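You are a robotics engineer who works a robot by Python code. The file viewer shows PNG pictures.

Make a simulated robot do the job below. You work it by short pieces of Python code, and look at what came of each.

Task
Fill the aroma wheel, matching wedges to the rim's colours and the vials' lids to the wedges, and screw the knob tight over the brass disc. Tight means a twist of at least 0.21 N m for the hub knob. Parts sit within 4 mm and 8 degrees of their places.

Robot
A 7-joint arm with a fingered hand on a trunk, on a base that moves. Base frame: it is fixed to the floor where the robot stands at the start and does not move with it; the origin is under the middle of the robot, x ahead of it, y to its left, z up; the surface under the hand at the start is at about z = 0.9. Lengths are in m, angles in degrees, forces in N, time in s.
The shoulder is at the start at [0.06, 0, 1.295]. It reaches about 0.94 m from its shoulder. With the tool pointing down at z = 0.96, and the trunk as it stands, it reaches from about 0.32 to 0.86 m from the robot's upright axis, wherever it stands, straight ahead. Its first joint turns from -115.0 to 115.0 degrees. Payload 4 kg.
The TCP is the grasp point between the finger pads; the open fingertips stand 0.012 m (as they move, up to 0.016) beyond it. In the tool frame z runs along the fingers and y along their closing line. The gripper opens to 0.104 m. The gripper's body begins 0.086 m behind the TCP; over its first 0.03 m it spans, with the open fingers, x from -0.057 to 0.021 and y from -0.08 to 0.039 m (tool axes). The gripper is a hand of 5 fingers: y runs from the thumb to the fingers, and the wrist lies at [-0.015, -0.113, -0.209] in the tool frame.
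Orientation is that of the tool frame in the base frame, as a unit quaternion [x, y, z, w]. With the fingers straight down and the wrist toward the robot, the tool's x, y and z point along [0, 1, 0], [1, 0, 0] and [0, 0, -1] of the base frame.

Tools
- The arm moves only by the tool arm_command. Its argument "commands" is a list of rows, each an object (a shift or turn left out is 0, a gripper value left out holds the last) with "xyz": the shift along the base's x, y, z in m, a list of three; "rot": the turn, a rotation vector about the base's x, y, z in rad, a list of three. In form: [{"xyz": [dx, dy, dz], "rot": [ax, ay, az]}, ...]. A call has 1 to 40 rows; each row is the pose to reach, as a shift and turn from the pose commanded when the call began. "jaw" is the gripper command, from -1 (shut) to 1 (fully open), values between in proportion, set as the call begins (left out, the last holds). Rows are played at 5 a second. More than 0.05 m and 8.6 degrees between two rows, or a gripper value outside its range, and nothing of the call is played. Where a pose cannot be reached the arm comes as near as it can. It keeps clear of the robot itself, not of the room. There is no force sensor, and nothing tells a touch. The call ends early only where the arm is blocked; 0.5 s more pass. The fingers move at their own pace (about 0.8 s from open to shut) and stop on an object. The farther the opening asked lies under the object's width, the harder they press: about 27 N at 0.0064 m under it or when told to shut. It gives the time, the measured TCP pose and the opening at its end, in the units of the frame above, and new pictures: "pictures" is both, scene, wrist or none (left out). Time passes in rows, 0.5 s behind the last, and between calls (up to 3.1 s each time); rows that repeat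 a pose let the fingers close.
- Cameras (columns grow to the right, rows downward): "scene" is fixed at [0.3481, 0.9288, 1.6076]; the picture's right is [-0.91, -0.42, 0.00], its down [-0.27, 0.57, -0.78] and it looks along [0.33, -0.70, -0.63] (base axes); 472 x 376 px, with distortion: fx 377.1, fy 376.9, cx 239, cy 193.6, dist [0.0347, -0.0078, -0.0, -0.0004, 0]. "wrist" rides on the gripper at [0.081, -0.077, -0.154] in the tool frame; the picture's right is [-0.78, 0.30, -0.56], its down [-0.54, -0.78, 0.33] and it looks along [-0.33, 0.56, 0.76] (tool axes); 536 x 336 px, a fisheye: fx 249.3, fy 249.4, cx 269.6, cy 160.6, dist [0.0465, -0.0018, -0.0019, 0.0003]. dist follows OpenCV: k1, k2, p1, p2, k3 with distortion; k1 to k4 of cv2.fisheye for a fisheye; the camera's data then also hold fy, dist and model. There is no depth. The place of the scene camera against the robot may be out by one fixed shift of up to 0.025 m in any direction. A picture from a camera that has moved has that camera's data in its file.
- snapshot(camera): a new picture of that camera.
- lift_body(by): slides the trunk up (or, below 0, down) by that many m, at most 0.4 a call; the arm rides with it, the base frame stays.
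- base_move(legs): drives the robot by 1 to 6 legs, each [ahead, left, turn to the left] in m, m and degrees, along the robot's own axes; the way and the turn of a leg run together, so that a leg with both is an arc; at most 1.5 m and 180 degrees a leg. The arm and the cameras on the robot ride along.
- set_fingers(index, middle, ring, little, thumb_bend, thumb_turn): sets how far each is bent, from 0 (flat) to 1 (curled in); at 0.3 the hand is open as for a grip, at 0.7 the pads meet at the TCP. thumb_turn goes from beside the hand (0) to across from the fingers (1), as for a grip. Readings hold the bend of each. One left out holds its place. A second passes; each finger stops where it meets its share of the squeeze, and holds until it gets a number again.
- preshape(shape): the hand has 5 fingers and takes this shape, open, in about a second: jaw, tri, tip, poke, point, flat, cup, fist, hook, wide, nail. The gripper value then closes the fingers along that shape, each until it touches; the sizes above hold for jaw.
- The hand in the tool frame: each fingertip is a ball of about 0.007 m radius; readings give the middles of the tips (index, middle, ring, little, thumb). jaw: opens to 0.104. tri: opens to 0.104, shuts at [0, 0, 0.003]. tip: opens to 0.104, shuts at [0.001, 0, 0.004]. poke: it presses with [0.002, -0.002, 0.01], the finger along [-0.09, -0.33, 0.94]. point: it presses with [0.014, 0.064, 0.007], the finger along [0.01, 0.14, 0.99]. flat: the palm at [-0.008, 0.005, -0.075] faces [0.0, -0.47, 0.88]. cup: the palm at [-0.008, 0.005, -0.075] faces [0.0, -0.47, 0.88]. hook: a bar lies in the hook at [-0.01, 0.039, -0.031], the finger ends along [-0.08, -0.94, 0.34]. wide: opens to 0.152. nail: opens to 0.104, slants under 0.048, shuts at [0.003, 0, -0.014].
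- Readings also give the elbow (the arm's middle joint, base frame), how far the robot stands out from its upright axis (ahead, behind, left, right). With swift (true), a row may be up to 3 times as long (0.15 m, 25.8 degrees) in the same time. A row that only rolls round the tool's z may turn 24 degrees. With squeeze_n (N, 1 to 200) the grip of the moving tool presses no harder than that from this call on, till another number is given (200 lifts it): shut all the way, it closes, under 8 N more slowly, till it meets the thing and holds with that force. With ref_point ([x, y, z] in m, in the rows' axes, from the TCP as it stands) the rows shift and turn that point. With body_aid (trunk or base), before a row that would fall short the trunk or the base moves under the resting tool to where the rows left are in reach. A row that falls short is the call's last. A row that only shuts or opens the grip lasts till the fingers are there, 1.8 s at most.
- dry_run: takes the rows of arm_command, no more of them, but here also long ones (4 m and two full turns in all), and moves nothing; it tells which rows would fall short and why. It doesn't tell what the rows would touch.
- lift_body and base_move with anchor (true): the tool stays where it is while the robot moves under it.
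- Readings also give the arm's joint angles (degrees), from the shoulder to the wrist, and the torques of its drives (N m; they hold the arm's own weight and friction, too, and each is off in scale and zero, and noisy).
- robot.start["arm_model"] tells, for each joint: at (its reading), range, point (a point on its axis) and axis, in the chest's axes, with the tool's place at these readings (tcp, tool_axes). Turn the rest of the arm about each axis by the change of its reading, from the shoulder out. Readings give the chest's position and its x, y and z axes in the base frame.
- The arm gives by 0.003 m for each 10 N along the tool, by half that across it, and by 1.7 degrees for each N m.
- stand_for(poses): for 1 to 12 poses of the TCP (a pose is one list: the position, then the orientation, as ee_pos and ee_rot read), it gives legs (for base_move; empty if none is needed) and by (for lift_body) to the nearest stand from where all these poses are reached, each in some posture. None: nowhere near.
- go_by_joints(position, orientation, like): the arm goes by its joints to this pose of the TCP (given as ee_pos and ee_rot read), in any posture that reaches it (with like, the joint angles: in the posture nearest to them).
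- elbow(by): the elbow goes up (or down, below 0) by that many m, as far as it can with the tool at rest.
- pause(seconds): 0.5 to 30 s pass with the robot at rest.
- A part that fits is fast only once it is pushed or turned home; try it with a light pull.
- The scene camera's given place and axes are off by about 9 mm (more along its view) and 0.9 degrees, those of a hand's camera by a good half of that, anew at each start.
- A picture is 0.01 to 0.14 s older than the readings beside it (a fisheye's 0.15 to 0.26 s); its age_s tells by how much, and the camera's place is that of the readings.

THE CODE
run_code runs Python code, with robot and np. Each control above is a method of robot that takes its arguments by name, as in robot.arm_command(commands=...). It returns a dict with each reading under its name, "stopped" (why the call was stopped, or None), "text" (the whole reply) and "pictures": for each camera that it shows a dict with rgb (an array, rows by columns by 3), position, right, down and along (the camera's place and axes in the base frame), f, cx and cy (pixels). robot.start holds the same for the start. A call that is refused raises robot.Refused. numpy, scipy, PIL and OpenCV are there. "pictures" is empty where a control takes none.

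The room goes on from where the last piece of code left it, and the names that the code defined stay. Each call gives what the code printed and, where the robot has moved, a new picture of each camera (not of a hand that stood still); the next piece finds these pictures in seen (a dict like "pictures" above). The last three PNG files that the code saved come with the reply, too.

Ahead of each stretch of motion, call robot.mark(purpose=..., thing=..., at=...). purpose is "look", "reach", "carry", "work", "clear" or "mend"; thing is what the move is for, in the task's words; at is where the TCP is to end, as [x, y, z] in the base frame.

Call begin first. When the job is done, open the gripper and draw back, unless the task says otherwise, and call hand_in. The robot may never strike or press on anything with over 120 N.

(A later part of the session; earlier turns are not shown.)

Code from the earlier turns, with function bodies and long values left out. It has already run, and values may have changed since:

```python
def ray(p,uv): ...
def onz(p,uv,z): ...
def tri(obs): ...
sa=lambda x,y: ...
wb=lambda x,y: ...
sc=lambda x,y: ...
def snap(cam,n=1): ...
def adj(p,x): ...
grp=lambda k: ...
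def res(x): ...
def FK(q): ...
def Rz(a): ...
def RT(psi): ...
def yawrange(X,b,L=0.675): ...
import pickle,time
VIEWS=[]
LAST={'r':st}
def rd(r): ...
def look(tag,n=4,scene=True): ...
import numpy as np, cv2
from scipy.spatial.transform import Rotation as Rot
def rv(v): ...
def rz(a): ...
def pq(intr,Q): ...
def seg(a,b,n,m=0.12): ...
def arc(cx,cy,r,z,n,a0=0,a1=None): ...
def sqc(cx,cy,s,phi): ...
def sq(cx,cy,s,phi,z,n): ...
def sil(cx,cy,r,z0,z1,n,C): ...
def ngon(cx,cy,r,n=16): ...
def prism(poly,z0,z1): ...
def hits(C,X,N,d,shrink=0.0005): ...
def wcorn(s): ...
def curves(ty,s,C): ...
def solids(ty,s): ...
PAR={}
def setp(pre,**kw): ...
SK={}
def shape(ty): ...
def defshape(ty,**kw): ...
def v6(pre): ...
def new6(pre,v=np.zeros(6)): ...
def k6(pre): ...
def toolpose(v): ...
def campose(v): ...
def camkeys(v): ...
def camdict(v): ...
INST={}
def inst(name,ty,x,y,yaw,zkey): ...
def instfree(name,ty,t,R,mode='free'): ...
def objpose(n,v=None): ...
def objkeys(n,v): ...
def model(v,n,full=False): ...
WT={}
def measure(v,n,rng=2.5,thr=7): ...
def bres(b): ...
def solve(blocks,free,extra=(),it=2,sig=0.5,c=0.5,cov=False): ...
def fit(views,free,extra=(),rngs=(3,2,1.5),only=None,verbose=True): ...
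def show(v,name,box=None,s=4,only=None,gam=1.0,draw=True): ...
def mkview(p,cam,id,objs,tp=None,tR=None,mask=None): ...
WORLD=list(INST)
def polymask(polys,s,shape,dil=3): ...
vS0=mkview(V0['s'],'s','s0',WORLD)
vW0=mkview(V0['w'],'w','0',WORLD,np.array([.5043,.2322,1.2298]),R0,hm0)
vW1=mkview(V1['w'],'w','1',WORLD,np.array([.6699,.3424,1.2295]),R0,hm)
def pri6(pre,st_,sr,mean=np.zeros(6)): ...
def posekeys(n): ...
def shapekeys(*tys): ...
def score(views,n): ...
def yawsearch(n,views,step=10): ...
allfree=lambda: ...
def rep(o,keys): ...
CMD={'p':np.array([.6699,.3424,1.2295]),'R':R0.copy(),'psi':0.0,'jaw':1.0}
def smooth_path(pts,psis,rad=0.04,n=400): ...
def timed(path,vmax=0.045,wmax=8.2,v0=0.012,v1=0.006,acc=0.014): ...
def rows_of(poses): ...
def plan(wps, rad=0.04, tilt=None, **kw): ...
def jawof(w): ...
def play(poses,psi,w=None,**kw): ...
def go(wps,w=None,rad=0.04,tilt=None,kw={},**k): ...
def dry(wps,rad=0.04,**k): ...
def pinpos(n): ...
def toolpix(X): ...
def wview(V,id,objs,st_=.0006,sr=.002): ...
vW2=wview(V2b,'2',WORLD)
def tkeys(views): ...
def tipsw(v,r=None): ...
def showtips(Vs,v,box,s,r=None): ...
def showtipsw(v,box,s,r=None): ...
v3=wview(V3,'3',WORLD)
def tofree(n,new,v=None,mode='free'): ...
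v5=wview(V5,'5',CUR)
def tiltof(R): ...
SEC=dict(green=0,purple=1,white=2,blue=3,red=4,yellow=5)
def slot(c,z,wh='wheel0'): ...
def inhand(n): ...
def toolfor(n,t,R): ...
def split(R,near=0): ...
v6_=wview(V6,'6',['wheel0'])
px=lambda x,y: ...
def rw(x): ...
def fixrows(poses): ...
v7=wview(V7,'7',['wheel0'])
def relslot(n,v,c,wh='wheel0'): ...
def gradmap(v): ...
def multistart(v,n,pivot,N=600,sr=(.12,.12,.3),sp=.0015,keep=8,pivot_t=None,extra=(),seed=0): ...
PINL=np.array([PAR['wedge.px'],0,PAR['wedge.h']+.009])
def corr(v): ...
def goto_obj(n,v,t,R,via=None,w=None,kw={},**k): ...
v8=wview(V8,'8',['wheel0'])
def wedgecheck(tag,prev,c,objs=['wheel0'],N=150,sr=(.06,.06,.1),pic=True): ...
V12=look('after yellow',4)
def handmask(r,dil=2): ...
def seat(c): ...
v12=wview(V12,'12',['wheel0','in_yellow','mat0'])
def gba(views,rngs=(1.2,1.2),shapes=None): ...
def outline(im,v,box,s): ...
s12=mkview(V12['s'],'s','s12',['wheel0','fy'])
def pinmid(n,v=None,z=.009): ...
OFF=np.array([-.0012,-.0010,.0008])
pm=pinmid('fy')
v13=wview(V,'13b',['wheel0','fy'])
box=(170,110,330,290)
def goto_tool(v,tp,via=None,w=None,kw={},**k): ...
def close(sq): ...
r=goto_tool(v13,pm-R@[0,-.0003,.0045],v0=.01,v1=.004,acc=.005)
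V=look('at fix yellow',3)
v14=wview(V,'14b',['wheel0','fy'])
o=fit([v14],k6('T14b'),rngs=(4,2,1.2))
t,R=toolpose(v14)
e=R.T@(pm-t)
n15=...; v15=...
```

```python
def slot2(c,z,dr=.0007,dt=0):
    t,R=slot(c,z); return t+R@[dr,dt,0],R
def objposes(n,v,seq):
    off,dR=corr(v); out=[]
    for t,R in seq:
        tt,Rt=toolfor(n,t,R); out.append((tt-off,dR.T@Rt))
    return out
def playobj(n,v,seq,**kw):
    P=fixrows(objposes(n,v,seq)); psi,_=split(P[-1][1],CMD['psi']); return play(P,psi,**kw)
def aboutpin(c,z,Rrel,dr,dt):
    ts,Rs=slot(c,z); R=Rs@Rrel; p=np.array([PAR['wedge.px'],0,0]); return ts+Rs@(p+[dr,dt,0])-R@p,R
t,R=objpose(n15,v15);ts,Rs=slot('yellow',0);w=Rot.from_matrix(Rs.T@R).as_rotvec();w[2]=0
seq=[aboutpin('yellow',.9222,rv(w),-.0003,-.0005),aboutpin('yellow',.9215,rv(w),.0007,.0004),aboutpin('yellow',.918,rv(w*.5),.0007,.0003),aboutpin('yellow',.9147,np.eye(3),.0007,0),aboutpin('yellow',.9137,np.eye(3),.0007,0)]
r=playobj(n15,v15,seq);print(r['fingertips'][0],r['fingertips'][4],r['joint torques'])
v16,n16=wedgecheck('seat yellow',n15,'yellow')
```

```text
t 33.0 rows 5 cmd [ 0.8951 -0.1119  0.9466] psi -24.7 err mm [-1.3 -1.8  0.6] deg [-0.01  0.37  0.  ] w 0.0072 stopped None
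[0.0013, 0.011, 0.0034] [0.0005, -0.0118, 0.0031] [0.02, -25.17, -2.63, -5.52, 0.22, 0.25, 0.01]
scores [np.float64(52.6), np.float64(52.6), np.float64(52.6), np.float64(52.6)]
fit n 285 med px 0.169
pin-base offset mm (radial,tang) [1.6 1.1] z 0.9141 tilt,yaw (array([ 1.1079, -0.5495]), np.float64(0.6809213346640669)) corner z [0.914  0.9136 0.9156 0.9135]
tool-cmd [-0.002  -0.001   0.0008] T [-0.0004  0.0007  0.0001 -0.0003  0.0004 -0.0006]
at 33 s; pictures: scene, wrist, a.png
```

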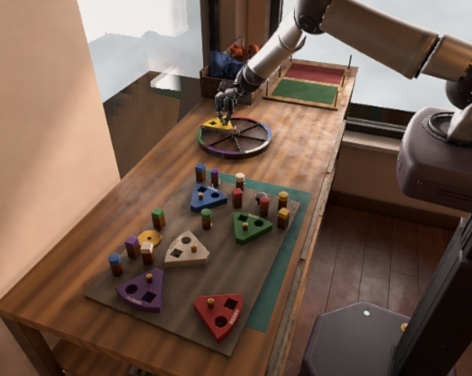

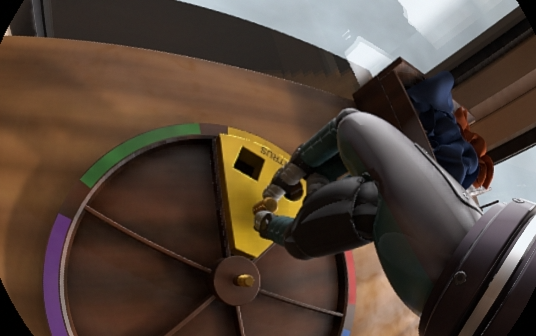

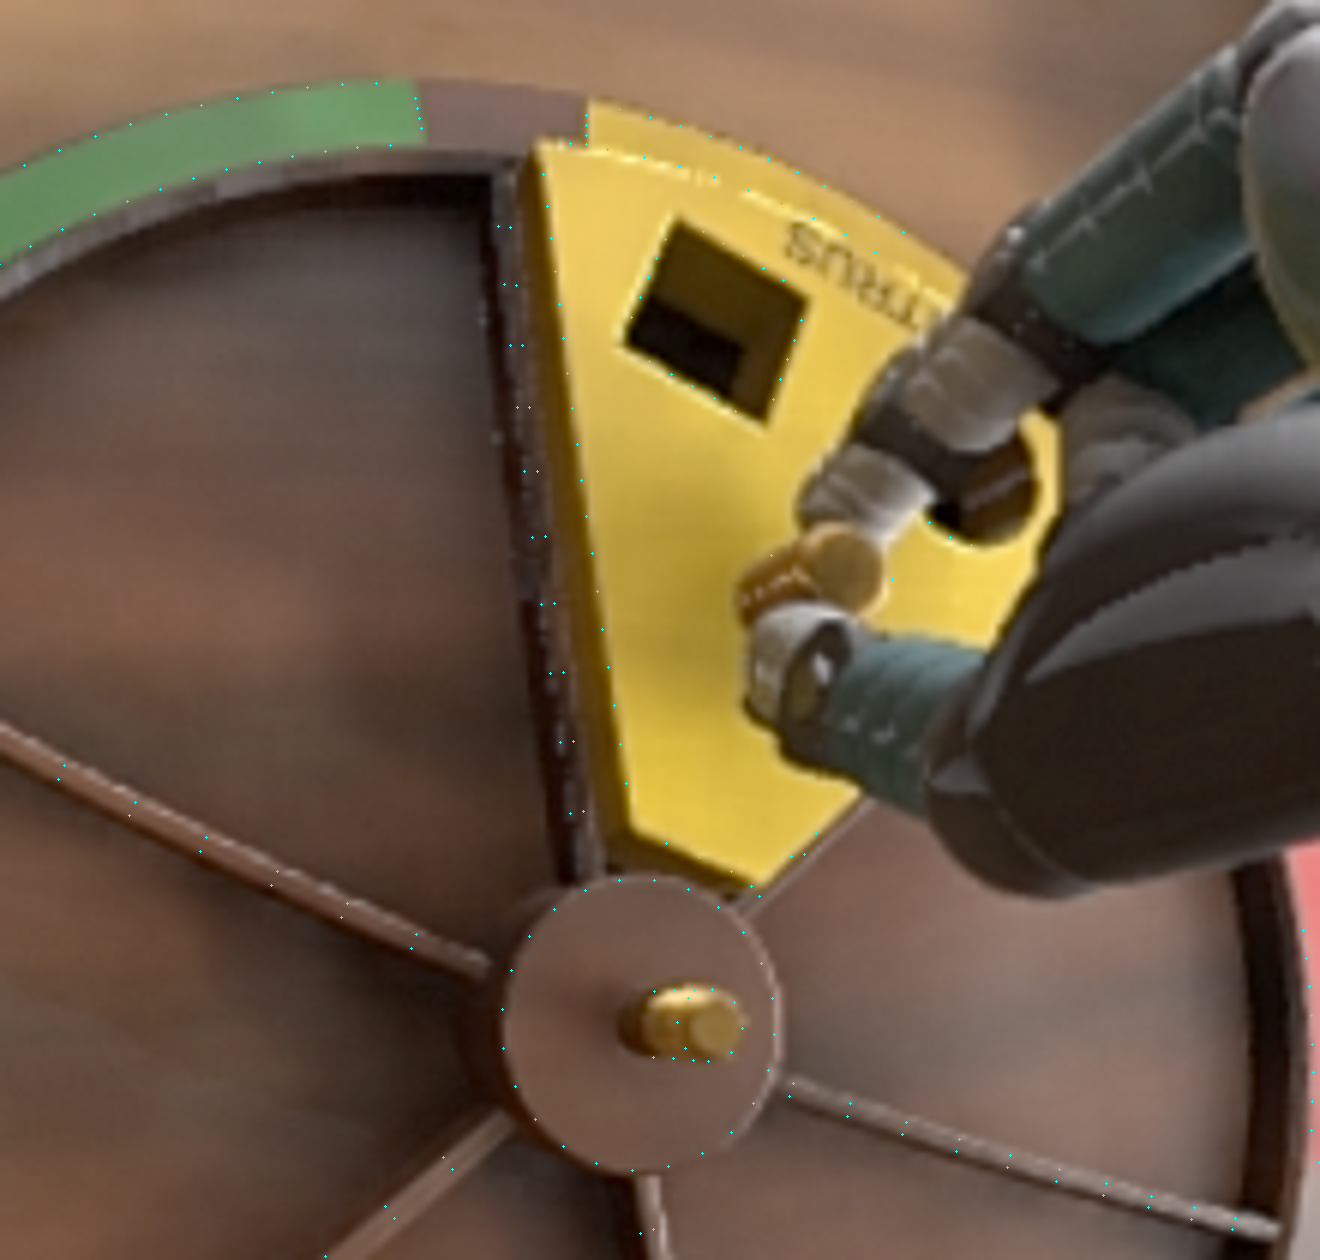

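```python
def drylong(wps,verbose=True):
    # wps: (xyz,psi[,tilt]) ; long rows, yaw split under 60 deg
    poses=[];p0,s0=CMD['p'],CMD['psi']
    for w in wps:
        p,s=np.array(w[0],float),w[1]; tl=np.array(w[2]) if len(w)>2 else np.zeros(3); n=int(max(1,np.ceil(abs(s-s0)/50)))
        for i in range(1,n+1): poses.append((p0+(p-p0)*i/n,rv(tl*i/n if n>1 else tl)@RT(s0+(s-s0)*i/n)))
        p0,s0=p,s
    r=robot.dry_run(commands=rows_of(poses)); tx=r['text'].split('\n')[0]
    if verbose: print(len(poses),tx[:230])
    return r
def slotpin(c,z): 
    t,R=slot(c,z); return t+R@[PAR['wedge.px'],0,0]
def wedge_turn(c):
    th=np.degrees(PAR['w_'+c+'.c']); return (th+180)%360-180,(np.degrees(PAR['wheel0.c'])+60*SEC[c]-th+180)%360-180
def zz(p,z): return np.array([p[0],p[1],z])
for c,psis in dict(green=[-89.6,-70],blue=[82.6],purple=[89.5,75,-90.5],red=[0,-30,-60],white=[-30,-60]).items():
    th,d=wedge_turn(c); pk=pinpos('w_'+c); pl=slotpin(c,.947)
    for s in psis:
        print(c,round(th,1),round(d,1),s,end=' ');drylong([(zz(CMD['p'],1.02),CMD['psi']),(zz(pk,1.03),s),(zz(pk,.945),s),(zz(pk,1.03),s),(zz(pl,1.02),s+d),(pl,s+d)])
print(LAST['r']['joint angles'])
```

```text
green -89.6 125.4 -89.6 9 would fall short: row 2, 3, 4, 5, 6, 7 (row 2: joint 7 at its end (1 is at the shoulder); short by 0.098 m and 13.0 degrees; another posture of the arm reaches the last pose; with body_aid the robot looks for a place from which th
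green -89.6 125.4 -70 8 would fall short: row 2, 3, 4, 5 (row 2: joint 7 at its end (1 is at the shoulder); short by 0.319 m and 28.0 degrees; another posture of the arm reaches the last pose; with body_aid the robot looks for a place from which the rows
blue -97.5 -46.7 82.6 8 every row is in reach
purple 89.5 6.3 89.5 8 every row is in reach
purple 89.5 6.3 75 7 every row is in reach
purple 89.5 6.3 -90.5 7 would fall short: row 2, 3, 4, 5, 6, 7 (row 2: joint 7 at its end (1 is at the shoulder); short by 0.204 m and 20.0 degrees; another posture of the arm reaches the last pose; with body_aid the robot looks for a place from which th
red 179.6 96.2 0 7 would fall short: row 6, 7 (row 6: joint 4 at its end (1 is at the shoulder); short by 0.049 m and 6.0 degrees; no clear posture reaches the last pose from here; it does with the base 0.071 m ahead and -0.071 to the left and the t
red 179.6 96.2 -30 7 would fall short: row 2, 3, 4, 5, 7 (row 2: joint 7 at its end (1 is at the shoulder); short by 0.368 m and 2.0 degrees; the last pose is in reach with the trunk moved by -0.05 m; with body_aid the robot looks for a place from whi
red 179.6 96.2 -60 7 would fall short: row 2, 3, 4, 5 (row 2: joint 7 at its end (1 is at the shoulder); short by 0.488 m and 23.0 degrees; another posture of the arm reaches the last pose; with body_aid the robot looks for a place from which the rows
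white 1.8 154.1 -30 9 would fall short: row 2, 3, 4, 5 (row 2: joint 7 at its end (1 is at the shoulder); short by 0.247 m and 3.0 degrees; the last pose is in reach with the trunk moved by -0.05 m; with body_aid the robot looks for a place from which 
white 1.8 154.1 -60 9 would fall short: row 2, 3, 4, 5 (row 2: joint 7 at its end (1 is at the shoulder); short by 0.387 m and 23.0 degrees; another posture of the arm reaches the last pose; with body_aid the robot looks for a place from which the rows
[5.8, 75.8, -28.0, 63.1, -95.6, -17.2, 125.1]
at 33 s; pictures: scene, wrist
```

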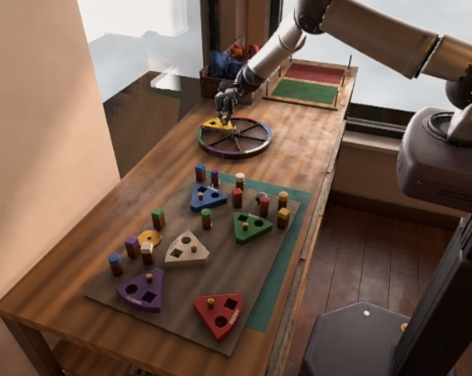

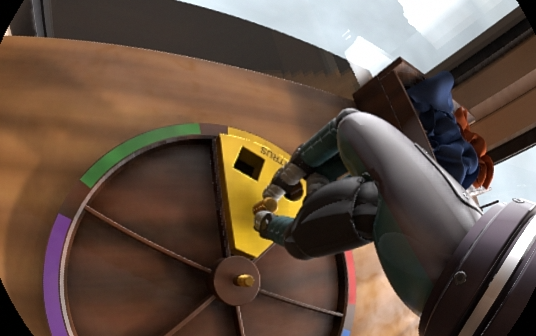

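```python
MATOBJ=[n for n in WORLD if n not in('w_yellow','wheel0')]
INW=['in_yellow']
OFFM=np.array([-.001,-.001,.0012]);OFFW=np.array([-.002,-.001,.0005])
def travel_plan(tgt,psi,ztr=1.03,tilt=None,up=True,mid=None,rad=.045,pre=0.0,v0=.006,v1=.002):
    p0=CMD['p'];s0=CMD['psi'];wps=[]
    if up: wps.append((zz(p0,ztr),s0))
    if mid is not None: wps+=mid
    wps+=[(zz(tgt,ztr),psi),(np.array(tgt),psi)]
    path=smooth_path([p0]+[w[0] for w in wps],[s0]+[w[1] for w in wps],rad); P=timed(path,v0=v0,v1=v1,acc=.015)
    t0=Rot.from_matrix(CMD['R']@RT(s0).T).as_rotvec(); t1=np.zeros(3) if tilt is None else np.asarray(tilt,float)
    dist=np.r_[0,np.cumsum(np.linalg.norm(np.diff(np.r_[[p0[:2]],P[:,:2]],axis=0),axis=1))][1:]; f=dist/max(dist[-1],1e-9)
    t0l=Rz(s0).T@t0;t1l=Rz(psi).T@t1
    return fixrows([(q[:3],rv(Rz(q[3])@(t0l+(t1l-t0l)*ff))@RT(q[3])) for q,ff in zip(P,f)])
def check(poses):
    tx=robot.dry_run(commands=rows_of(poses))['text'].split('\n')[0]; ok=tx.startswith('every row'); 
    if not ok: print(len(poses),tx)
    return ok
def wlook(tag,objs,n=3,rngs=(5,3,2,1.2),only=None):
    V=look(tag,n); id=str(len(VIEWS))+'v'; v=wview(V,id,objs); v['V']=V; o=fit([v],k6('T'+id),rngs=rngs,only=only); return v
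GZ=.0135  # TCP over the wedge's top when gripping
def reach_pin(c,psi,tilt=None,mid=None,first=True,ztr=1.02):
    pk=pinpos('w_'+c)+[0,0,GZ]; robot.mark(purpose='reach',thing=c+' wedge',at=pk.tolist())
    poses=travel_plan(pk+[0,0,.004]-OFFM,psi,ztr,tilt,mid=mid,v0=.003)
    assert check(poses)
    r=play(poses,psi,w=.03);print(r['joint angles'])
    v=wlook('at '+c,MATOBJ); t,R=toolpose(v); pm=pinmid('w_'+c); print('off',t-CMD['p'],'pin in tool',R.T@(pm-t)); return v
def letgo(thing,w=.03):
    robot.mark(purpose='clear',thing=thing,at=CMD['p'].tolist()); return play([(CMD['p'],CMD['R'])],CMD['psi'],w=w)
letgo('yellow wedge')
va=wlook('released yellow',['wheel0'],only=['wheel0']); instfree('fy2','wedge',*objpose(n16,v16)); va['objs'].append('fy2');fit([va],k6('fy2'),only=['fy2'],rngs=(2,1.5,1.2));relslot('fy2',None,'yellow')
v=reach_pin('blue',82.5)
box=(100,60,340,300);show(v,'a.png',box,5,gam=.7)
```

```text
t 34.7 rows 1 cmd [ 0.8951 -0.1119  0.9466] psi -24.7 err mm [-1.6 -1.5  0.3] deg [0.05 0.27 0.  ] w 0.0311 stopped None
fit n 231 med px 0.184
fit n 72 med px 0.140
pin-base offset mm (radial,tang) [1.6 1.1] z 0.9141 tilt,yaw (array([ 0.8539, -0.4433]), np.float64(0.4929577360034383)) corner z [0.9139 0.9137 0.9153 0.9136]
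t 39.1 rows 19 cmd [0.7675 0.2748 0.9479] psi 82.5 err mm [-0.4  0.8  0. ] deg [-0.11  0.01  0.05] w 0.0311 stopped None
[-10.4, 67.3, -8.2, 74.5, -115.5, -48.8, 56.0]
fit n 1035 med px 0.354
off [-0.0026  0.0015  0.0007] pin in tool [-0.0019 -0.0023  0.008 ]
at 39 s; pictures: scene, wrist, a.png
```

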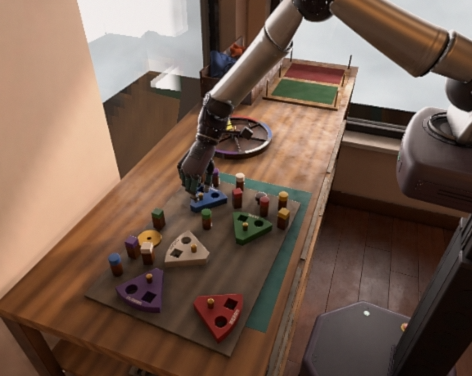

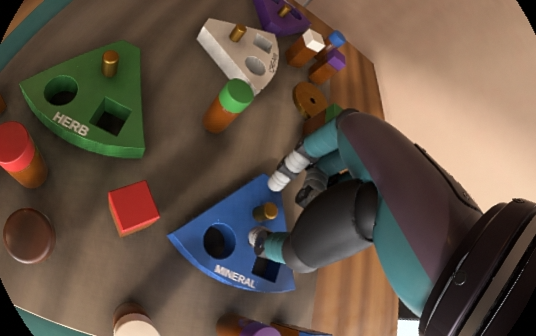

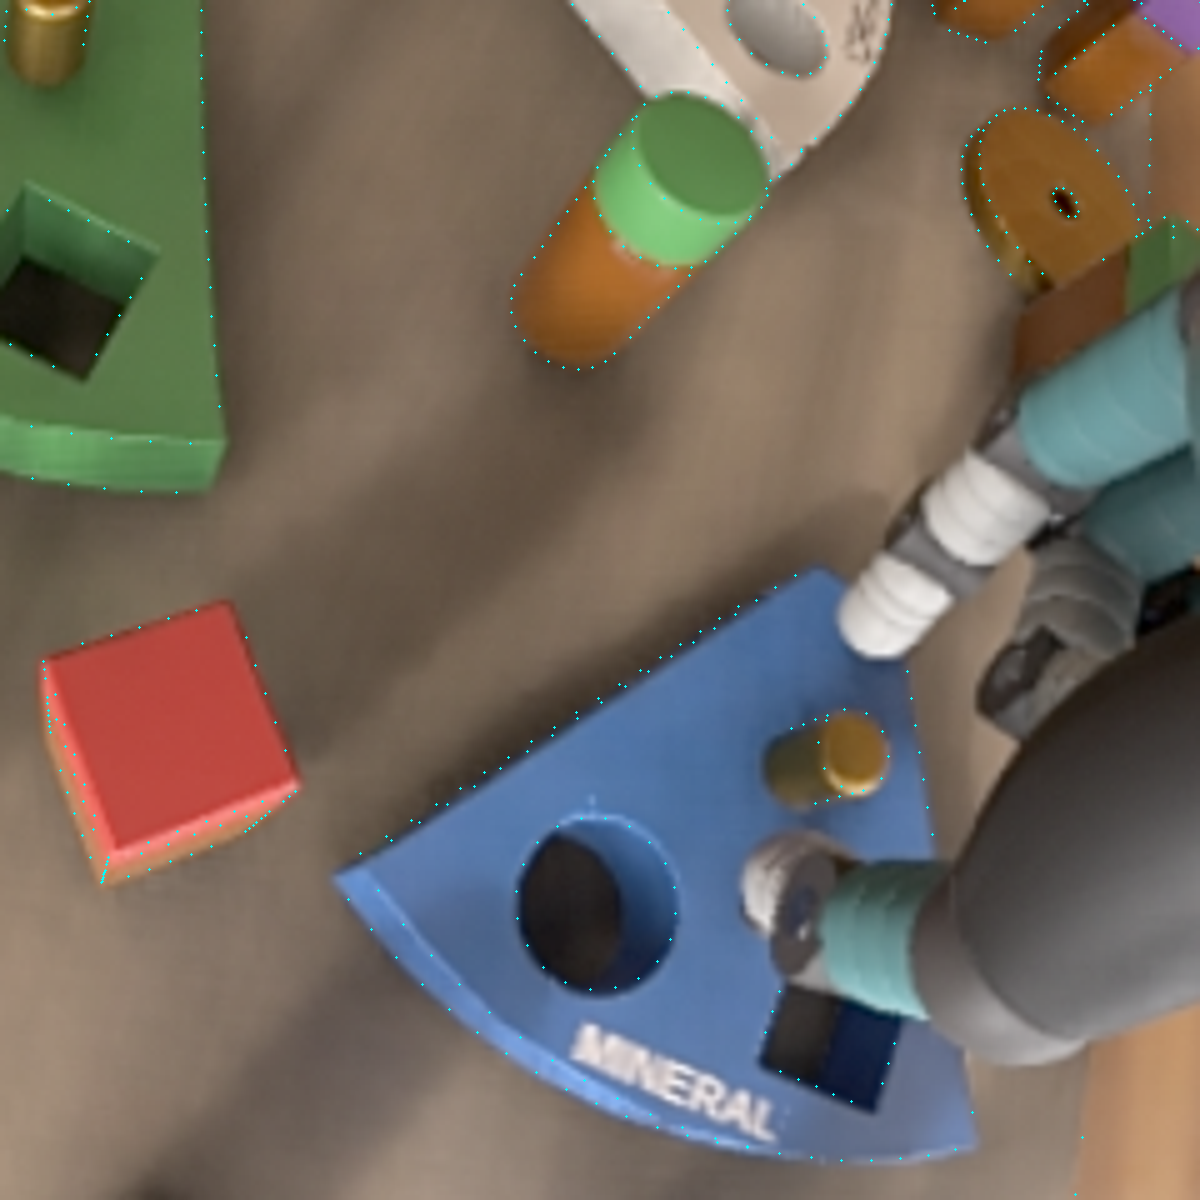

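```python
vb=v
GV=[vS0,vW0,vW1,vW2,v3,v5,v6_,v7,v8,v12,v13,v15,va,vb]
v15['skip']=[n15]
t0=time.time();o=gba(GV,rngs=(2,1.5,1.2));print(time.time()-t0)
for t in SK: rep(o,shapekeys(t))
rep(o,k6('T'+vb['id']));rep(o,k6('sc'))
t,R=toolpose(vb); pm=pinmid('w_blue'); print('off',t-CMD['p'],'pin in tool',R.T@(pm-t))
relslot('fy2',None,'yellow')
show(vb,'a.png',(0,0,340,336),4,gam=.7)
```

```text
fit n 12165 med px 0.191
he.x -0.0014(0.4)  he.y 0.0018(0.4)  he.z 0.0026(0.5)  he.a -0.0028(0.8)  he.b 0.0013(0.8)  he.c 0.0050(1.1)
zmat 0.9114(0.6)  ztab 0.9051(1.0)  wheel_fl 0.0090(3.0)  wheel0.x 0.8416(0.4)  wheel0.y -0.0901(0.4)  wheel0.c 0.6245(1.3)
25.315630197525024
wedge.h 0.0198(0.1)  wedge.Ro 0.1142(0.1)  wedge.xi 0.0199(0.1)  wedge.rx 0.0894(0.1)  wedge.ry -0.0220(0.1)  wedge.rr 0.0125(0.0)  wedge.sx 0.0893(0.1)  wedge.sy 0.0220(0.1)  wedge.ss 0.0115(0.0)  wedge.sphi -0.0006(6.3)  wedge.px 0.0555(0.1)  wedge.pr 0.0062(0.0)  wedge.ph 0.0171(0.1)
vr.h 0.0535(0.1)  vr.lh 0.0144(0.2)  vr.l 0.0118(0.0)  vr.b 0.0113(0.1)
vs.h 0.0534(0.1)  vs.lh 0.0138(0.1)  vs.l 0.0107(0.0)  vs.b 0.0107(0.0)
disc.r 0.0288(0.1)  disc.h 0.0071(0.2)  disc.hr 0.0044(0.2)
knob.r 0.0136(0.1)  knob.h 0.0276(0.3)  knob.lh 0.0132(0.8)  knob.b 0.0088(0.3)
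mat.a 0.1690(0.2)  mat.b 0.2392(0.2)
wheel.Ro 0.1292(0.2)  wheel.Ri 0.1191(0.2)  wheel.h 0.0213(0.8)  wheel.ca 0.4193(0.4)  wheel.Rb 0.1299(0.8)  wheel.hr 0.0173(0.1)  wheel.hh 0.0277(0.8)  wheel.tr 0.0039(0.1)  wheel.th 0.0464(0.9)  wheel.sh 0.0174(0.9)  wheel.sw 0.0009(0.1)
T20v.x 0.0000(0.5)  T20v.y 0.0002(0.6)  T20v.z 0.0007(0.3)  T20v.a 0.0007(0.9)  T20v.b 0.0014(1.1)  T20v.c 0.0009(0.9)
sc.x 0.0035(1.0)  sc.y 0.0125(0.9)  sc.z -0.0188(1.0)  sc.a -0.0034(0.7)  sc.b 0.0125(0.9)  sc.c -0.0000(0.9)
off [-0.0019  0.0003  0.0007] pin in tool [-0.0025 -0.0017  0.0085]
pin-base offset mm (radial,tang) [1.5 1.2] z 0.9145 tilt,yaw (array([ 0.7854, -0.3613]), np.float64(0.44900240515857043)) corner z [0.9144 0.9141 0.9155 0.914 ]
at 39 s; pictures: a.png
```

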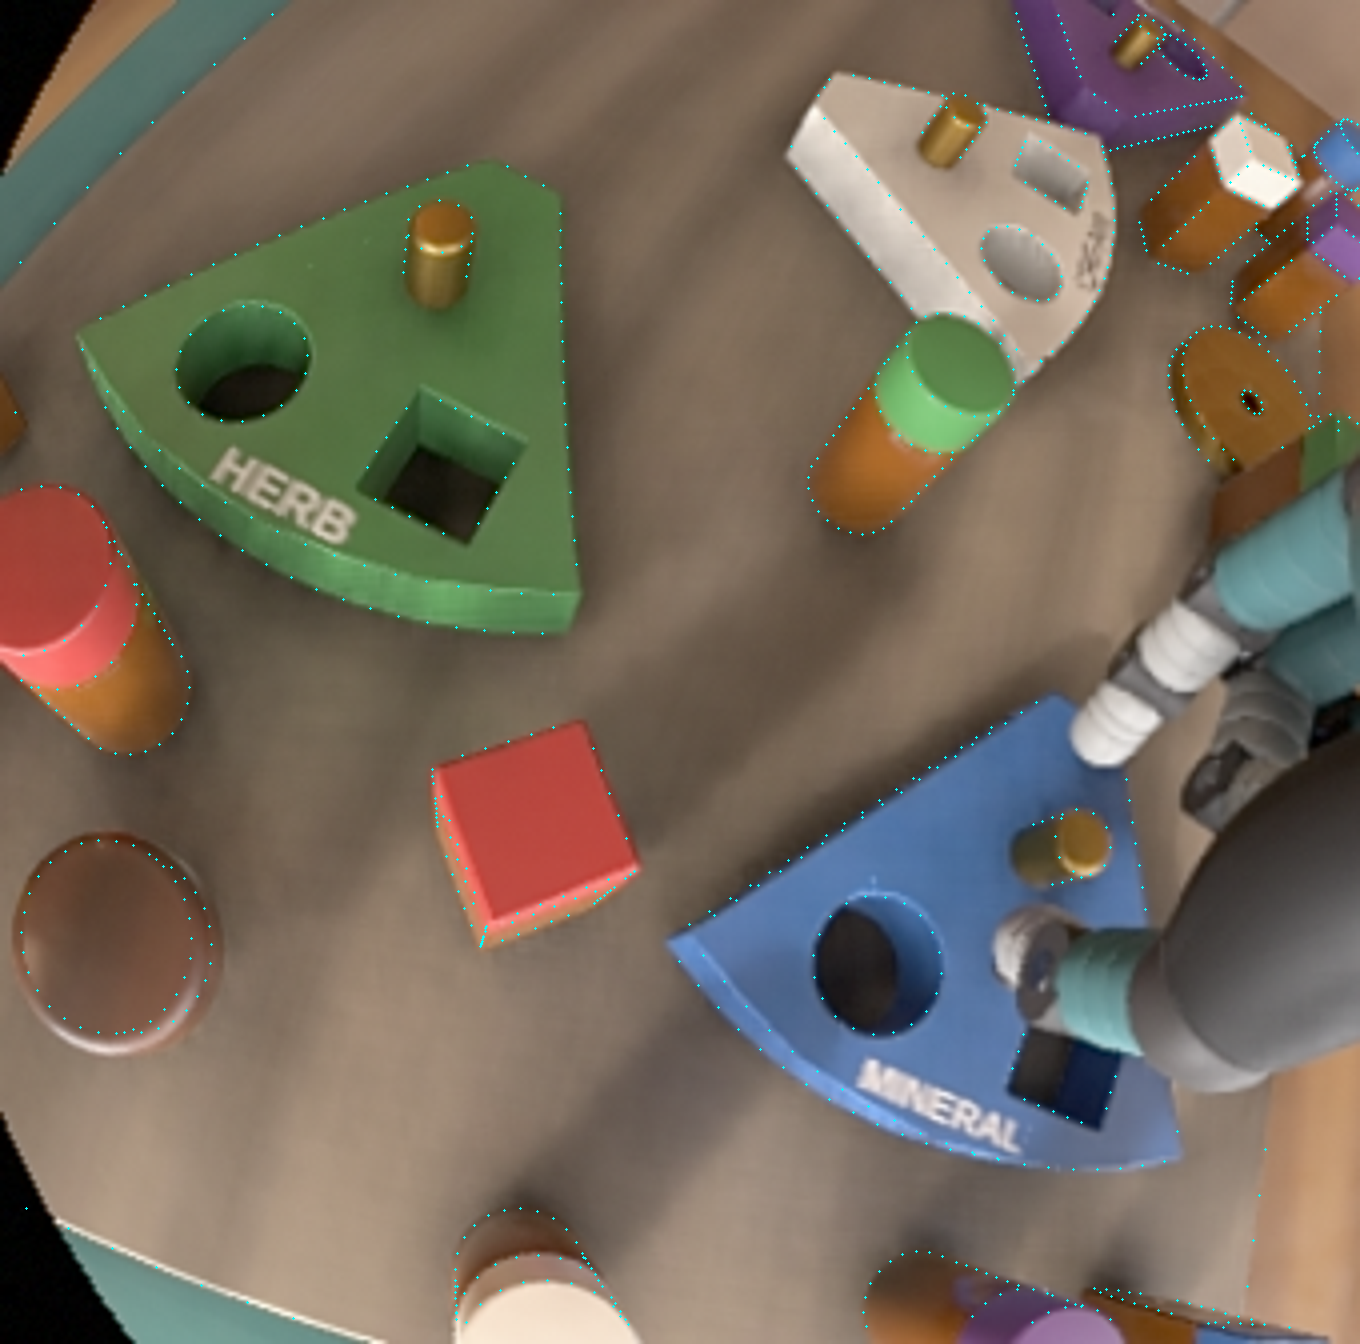

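```python
def adjust(v,X,want,w=None):
    off,dR=corr(v); t,R=toolpose(v); tp=X-R@np.array(want)-off; p0=CMD['p']
    d=tp-p0; n=2 if np.linalg.norm(d)>.0025 else 1
    poses=[(p0+d*[1,1,.75],CMD['R']),(tp,CMD['R'])][-n:]
    return play(poses,CMD['psi'],w)
def grip_pin(c,v,sq=9):
    pm=pinmid('w_'+c); adjust(v,pm,[.0004,-.0003,.0045]); close(sq)
    MATOBJ.remove('w_'+c)
    v2=wlook('grip '+c,MATOBJ); n='h'+v2['id']; tofree('w_'+c,n,v2,'hand'); v2['objs'].append(n)
    fit([v2],k6(n),only=[n],rngs=(3,2,1.5,1.2)); th,Rh=inhand(n); t,R=objpose(n,v2)
    print('pin in tool',th+Rh@PINL,'tilt',tiltof(R),'moved',t-objpose('w_'+c)[0],'off',corr(v2)[0]); return v2,n
v2,n=grip_pin('blue',vb)
show(v2,'a.png',(150,140,330,320),7,gam=.7)
```

```text
t 40.0 rows 2 cmd [0.7702 0.2731 0.9439] psi 82.5 err mm [-1.2  0.5  1.3] deg [-0.11  0.01  0.05] w 0.0311 stopped None
t 42.8 rows 1 cmd [0.7702 0.2731 0.9439] psi 82.5 err mm [-0.8  0.5  1. ] deg [-0.11  0.01  0.05] w 0.0091 stopped None
[0.0021, 0.0109, 0.0041] [0.0002, -0.0108, 0.0033]
fit n 925 med px 0.280
fit n 101 med px 0.209
pin in tool [-0.0006  0.0009  0.0072] tilt (array([-2.7509, -2.2026]), np.float64(-95.06510832906926)) moved [ 0.0003  0.0004 -0.0058] off [-0.0015  0.0008  0.0001]
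at 43 s; pictures: scene, wrist, a.png
```

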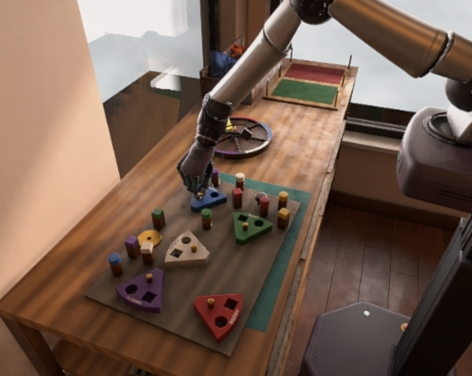

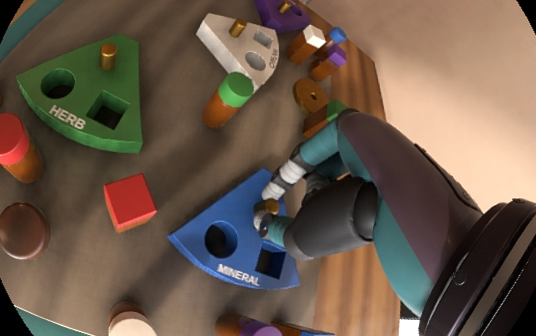

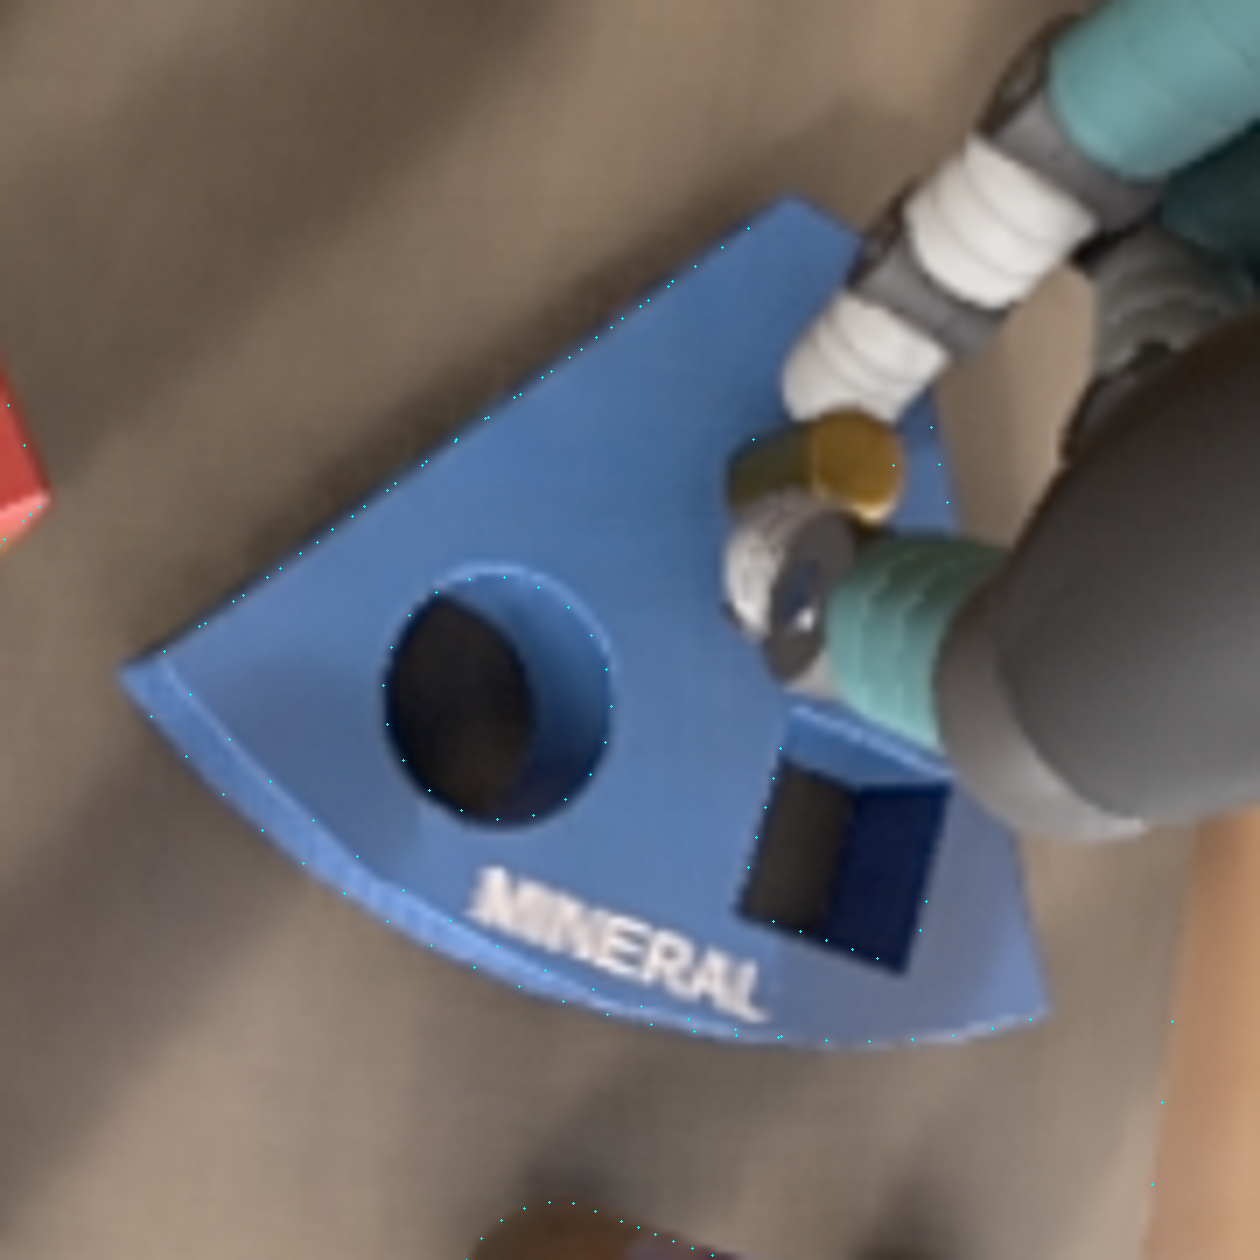

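```python
src=open('geo.py').read()
src=src.replace("""        L.append(('pin',arc(s['px'],0,s['pr'],h+s['ph'],10)))""","""        L.append(('hbr',arc(s['rx'],s['ry'],s['rr'],0,20)))
        L+=[('hbs',c) for c in sq(s['sx'],s['sy'],s['ss'],s['sphi'],0,6)]
        for k in(1,-1): L+=[('vert',seg([xi,k*yi,0],[xi,k*yi,h],3,.3)),('vert',seg([Ro*np.cos(ao),k*Ro*np.sin(ao),0],[Ro*np.cos(ao),k*Ro*np.sin(ao),h],3,.3))]
        L.append(('pin',arc(s['px'],0,s['pr'],h+s['ph'],10)))""")
open('geo.py','w').write(src);exec(src)
msrc=r'''
def model(v,n,full=False):
    C,RC=campose(v); t,R=objpose(n,v); ty=INST[n]['ty']; s=shape(ty); Cl=R.T@(C-t)
    X,T,nm=curves(ty,s,Cl); W=X@R.T+t; uv=pq(v['p'],(W-C)@RC)
    if not full: return uv
    u2=pq(v['p'],(W+1e-4*T@R.T-C)@RC); tt=u2-uv; ln=np.linalg.norm(tt,axis=1); tt/=np.maximum(ln,1e-12)[:,None]
    vis=(((W-C)@RC)[:,2]>0.01); Wv=W.copy()
    if ty=='wedge':
        f=(s['h']-X[:,2])/(Cl[2]-X[:,2]); Xt=X+(Cl-X)*f[:,None]
        a=nm=='hbr'; vis[a]&=np.hypot(Xt[a,0]-s['rx'],Xt[a,1]-s['ry'])<s['rr']-.0015
        b=nm=='hbs'; vis[b]&=np.maximum(abs(Xt[b,0]-s['sx']),abs(Xt[b,1]-s['sy']))<s['ss']-.0015
        Wv[a|b]=Xt[a|b]@R.T+t
    for m in v['objs']:
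        t2,R2=objpose(m,v); ty2=INST[m]['ty']; s2=shape(ty2); C2=R2.T@(C-t2); Wl=(Wv-t2)@R2
        if np.linalg.norm(np.cross(t2-C,t-C))/np.linalg.norm(t-C)>.3 and ty!='mat': continue
        if ty2=='wheel' and m!=n:
            vis&=~((Wl[:,2]<s2['sh']+.003)&(np.hypot(Wl[:,0],Wl[:,1])<s2['Ro']))
            for N,d in solids(ty2,s2)[1:]: vis&=~hits(C2,Wl,N,d,-0.0005)
            continue
        for N,d in solids(ty2,s2): vis&=~hits(C2,Wl,N,d,0.0004 if m==n else (0.0006 if ty!='wheel' and {ty,ty2}&{'wedge','disc'} and np.linalg.norm(t-t2)<.12 and ty2!='wedge' and False else (-0.001 if ty2!='wedge' or ty in('wheel','mat') else 0.0004)))
    H,Wd=v['img'].shape[:2]; vis&=(uv[:,0]>3)&(uv[:,1]>3)&(uv[:,0]<Wd-4)&(uv[:,1]<H-4)
    if v.get('mask') is not None:
        iu=np.clip(np.round(uv).astype(int),0,[Wd-1,H-1]); vis&=~v['mask'][iu[:,1],iu[:,0]]
    return uv,np.c_[-tt[:,1],tt[:,0]],vis,nm,ln
_measure0=measure if '_measure0' not in globals() else _measure0
def measure(v,n,rng=2.5,thr=7):
    b=_measure0(v,n,rng,thr)
    if b is None or INST[n]['ty'] in('mat','wheel'): return b
    uv,nr,vis,nm,ln=model(v,n,True); i=b['idx']; j=np.where(vis)[0]
    D=uv[j][None]-uv[i][:,None]; dn=np.abs((D*nr[i][:,None]).sum(2)); dt=np.abs(D[...,0]*nr[i][:,None,1]-D[...,1]*nr[i][:,None,0])
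    par=np.abs(nr[i]@nr[j].T)>.9; amb=((dn<2.6)&(dt<4)&par&(nm[i][:,None]!=nm[j][None])).any(1)
    b['w']=b['w']*np.where(amb,.25,1); return b
'''
open('ba2.py','w').write(msrc);exec(msrc)
WT[('wedge','vert')]=.6;WT[('wedge','pin')]=.6
t0=time.time();o=gba(GV,rngs=(1.5,1.2));print(time.time()-t0);rep(o,shapekeys('wedge'))
v2['objs']=MATOBJ[:];fit([v2],k6('T'+v2['id']),rngs=(1.5,1.2))
inst('tmpw','wedge',PAR['w_blue.x'],PAR['w_blue.y'],PAR['w_blue.c'],['zmat']);v2['objs'].append('tmpw');fit([v2],posekeys('tmpw'),only=['tmpw'],rngs=(3,2,1.2))
tofree('tmpw',n,v2,'hand');print(inhand(n)[0]+inhand(n)[1]@PINL,np.degrees(PAR['tmpw.c']));v2['objs'][-1]=n
o=fit([v2],k6(n),only=[n],rngs=(1.5,1.2));th,Rh=inhand(n); t,R=objpose(n,v2);print('pin in tool',th+Rh@PINL,'tilt',tiltof(R));rep(o,k6(n))
show(v2,'a.png',(150,140,330,320),7,gam=.7)
```

```text
fit n 12589 med px 0.194
he.x -0.0014(0.4)  he.y 0.0017(0.4)  he.z 0.0026(0.5)  he.a -0.0027(0.8)  he.b 0.0015(0.8)  he.c 0.0049(1.1)
zmat 0.9114(0.6)  ztab 0.9051(1.0)  wheel_fl 0.0090(3.0)  wheel0.x 0.8415(0.4)  wheel0.y -0.0901(0.5)  wheel0.c 0.6245(1.3)
21.456291913986206
wedge.h 0.0197(0.1)  wedge.Ro 0.1143(0.1)  wedge.xi 0.0200(0.1)  wedge.rx 0.0894(0.1)  wedge.ry -0.0219(0.1)  wedge.rr 0.0125(0.0)  wedge.sx 0.0894(0.1)  wedge.sy 0.0220(0.1)  wedge.ss 0.0116(0.0)  wedge.sphi 0.0011(6.1)  wedge.px 0.0556(0.1)  wedge.pr 0.0063(0.1)  wedge.ph 0.0171(0.2)
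fit n 948 med px 0.263
fit n 111 med px 0.261
[-0.0002 -0.0003  0.0038] -95.09373794587478
fit n 105 med px 0.163
pin in tool [ 0.     -0.0006  0.003 ] tilt (array([0.8836, 0.1448]), np.float64(-94.904461041499))
h21v.x 0.0026(0.6)  h21v.y 0.0553(0.2)  h21v.z 0.0308(1.0)  h21v.a -0.0150(7.9)  h21v.b 0.0045(11.3)  h21v.c -0.0033(3.4)
at 43 s; pictures: a.png
```

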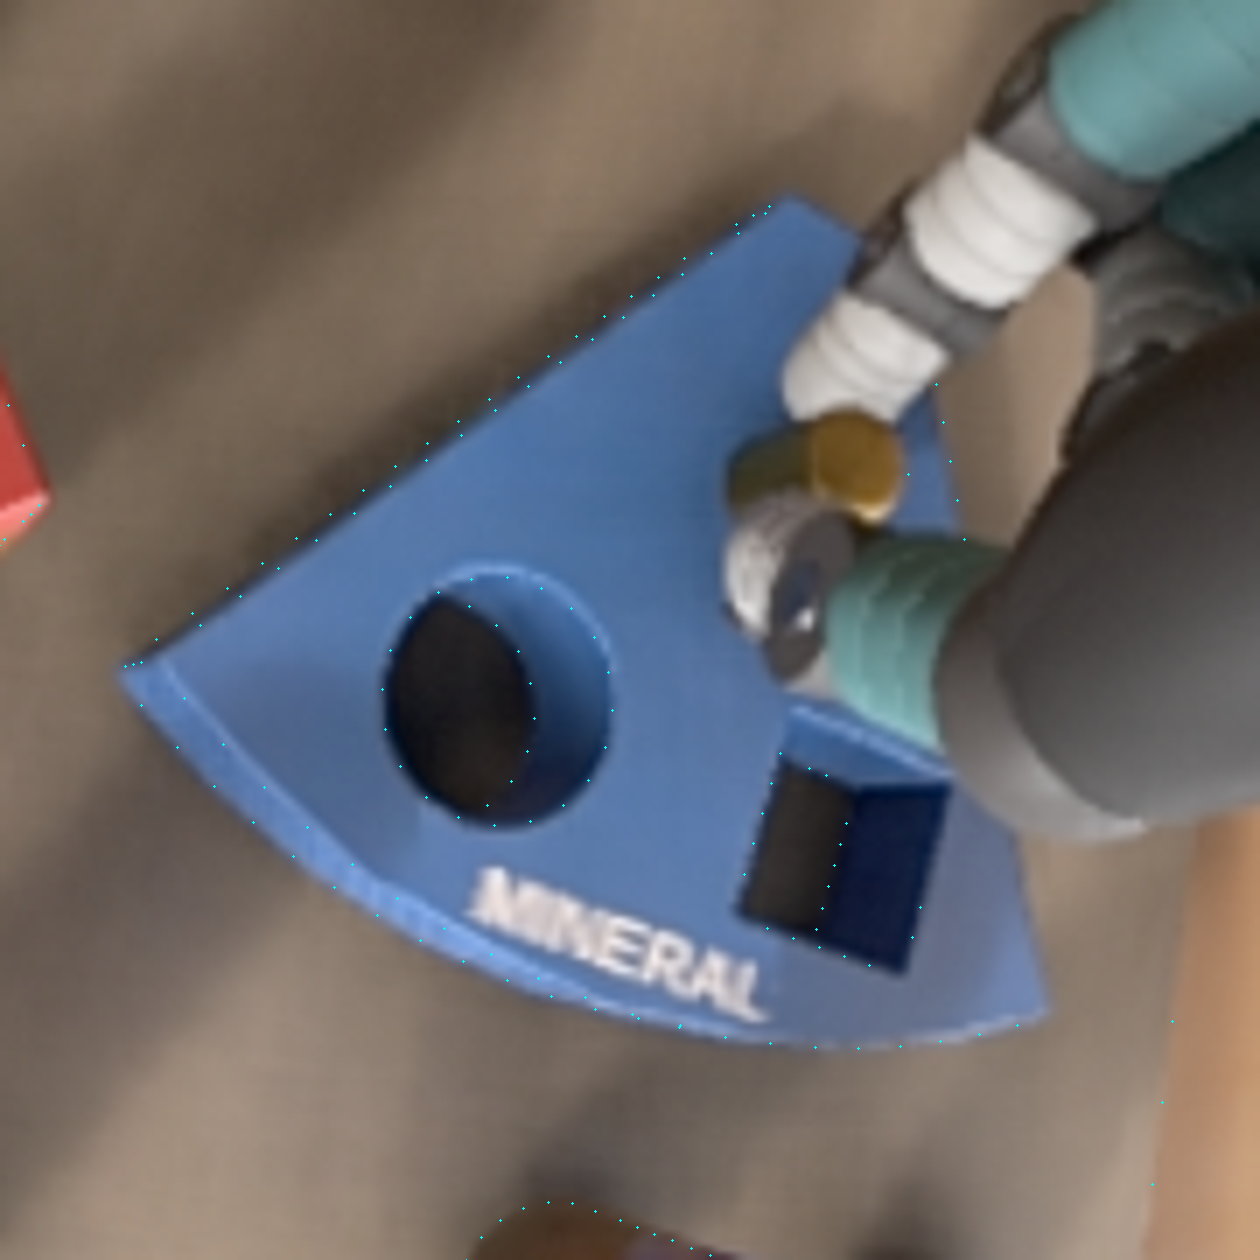

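```python
def pinprior(n,ref,sxy=.0008,sz=.0008):
    ref=np.array(ref); return (lambda:(inhand(n)[0]+inhand(n)[1]@PINL-ref)/[sxy,sxy,sz],k6(n))
def wcheck(tag,prev,c,pin,N=120,sr=(.06,.06,.08),pic='a.png'):
    objs=['wheel0']+INW
    v=wlook(tag,objs); n='wh'+v['id']; instfree(n,'wedge',*inhand(prev),'hand'); v['objs'].append(n)
    multistart(v,n,PINL,N=N,sr=sr,keep=4,sp=.0007)
    o=fit([v],k6(n)+k6('T'+v['id']),extra=[pinprior(n,pin)],rngs=(1.5,1.2,1.2)); relslot(n,v,c)
    print('tool-cmd',corr(v)[0],'pin in tool',inhand(n)[0]+inhand(n)[1]@PINL,'tips',v['r']['fingertips'][0],v['r']['fingertips'][4])
    if pic: show(v,pic,(110,100,350,330),5.5,gam=.7)
    return v,n
def carry_wedge(c,v,n,zh=.939,mid=None,ztr=1.03):
    tt,Rt=toolfor(n,*slot2(c,zh,.001)); psi,tl=split(Rt,CMD['psi']+wedge_turn(c)[1]); off,dR=corr(v)
    robot.mark(purpose='carry',thing=c+' wedge',at=(tt-[0,0,zh-.9145]).tolist())
    poses=travel_plan(tt-OFFW,psi,ztr,tl,mid=mid,v0=.008,rad=.04); assert check(poses)
    r=play(poses,psi);print(r['joint angles'])
t,R=objpose('fy2');inst('in_yellow','wedge',t[0],t[1],np.arctan2(R[1,0],R[0,0]),['ztab','wheel_fl']);PAR['wheel_fl']=.0092
for vv in (va,): vv['objs']=['wheel0','in_yellow']
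fit([va],posekeys('in_yellow'),only=['in_yellow'],rngs=(1.5,1.2));relslot('in_yellow',None,'yellow')
tofree('tmpw',n,v2,'hand');PIN=inhand(n)[0]+inhand(n)[1]@PINL
carry_wedge('blue',v2,n,.941)
vh,nh=wcheck('hover blue',n,'blue',PIN)
```

```text
fit n 82 med px 0.190
pin-base offset mm (radial,tang) [1.6 0.9] z 0.9143 tilt,yaw (array([-0.,  0.]), np.float64(0.05729951908297914)) corner z [0.9143 0.9143 0.9143 0.9143]
t 47.2 rows 15 cmd [ 0.7978 -0.1218  0.9731] psi 33.4 err mm [-0.5 -1.7 -0.2] deg [-0.5   0.04 -0.01] w 0.0093 stopped None
[21.5, 68.8, -19.3, 67.7, -106.4, -51.2, 67.5]
fit n 287 med px 0.226
scores [np.float64(61.2), np.float64(61.2), np.float64(61.2), np.float64(61.2)]
fit n 407 med px 0.227
pin-base offset mm (radial,tang) [ 0.  -0.5] z 0.9408 tilt,yaw (array([0.2028, 0.5008]), np.float64(-7.649567388193828)) corner z [0.9411 0.9411 0.9405 0.9402]
tool-cmd [-0.0016 -0.0006 -0.0001] pin in tool [ 0.0003 -0.0002  0.0034] tips [0.0006, 0.011, 0.0042] [0.0021, -0.0117, 0.0029]
at 47 s; pictures: scene, wrist, a.png
```

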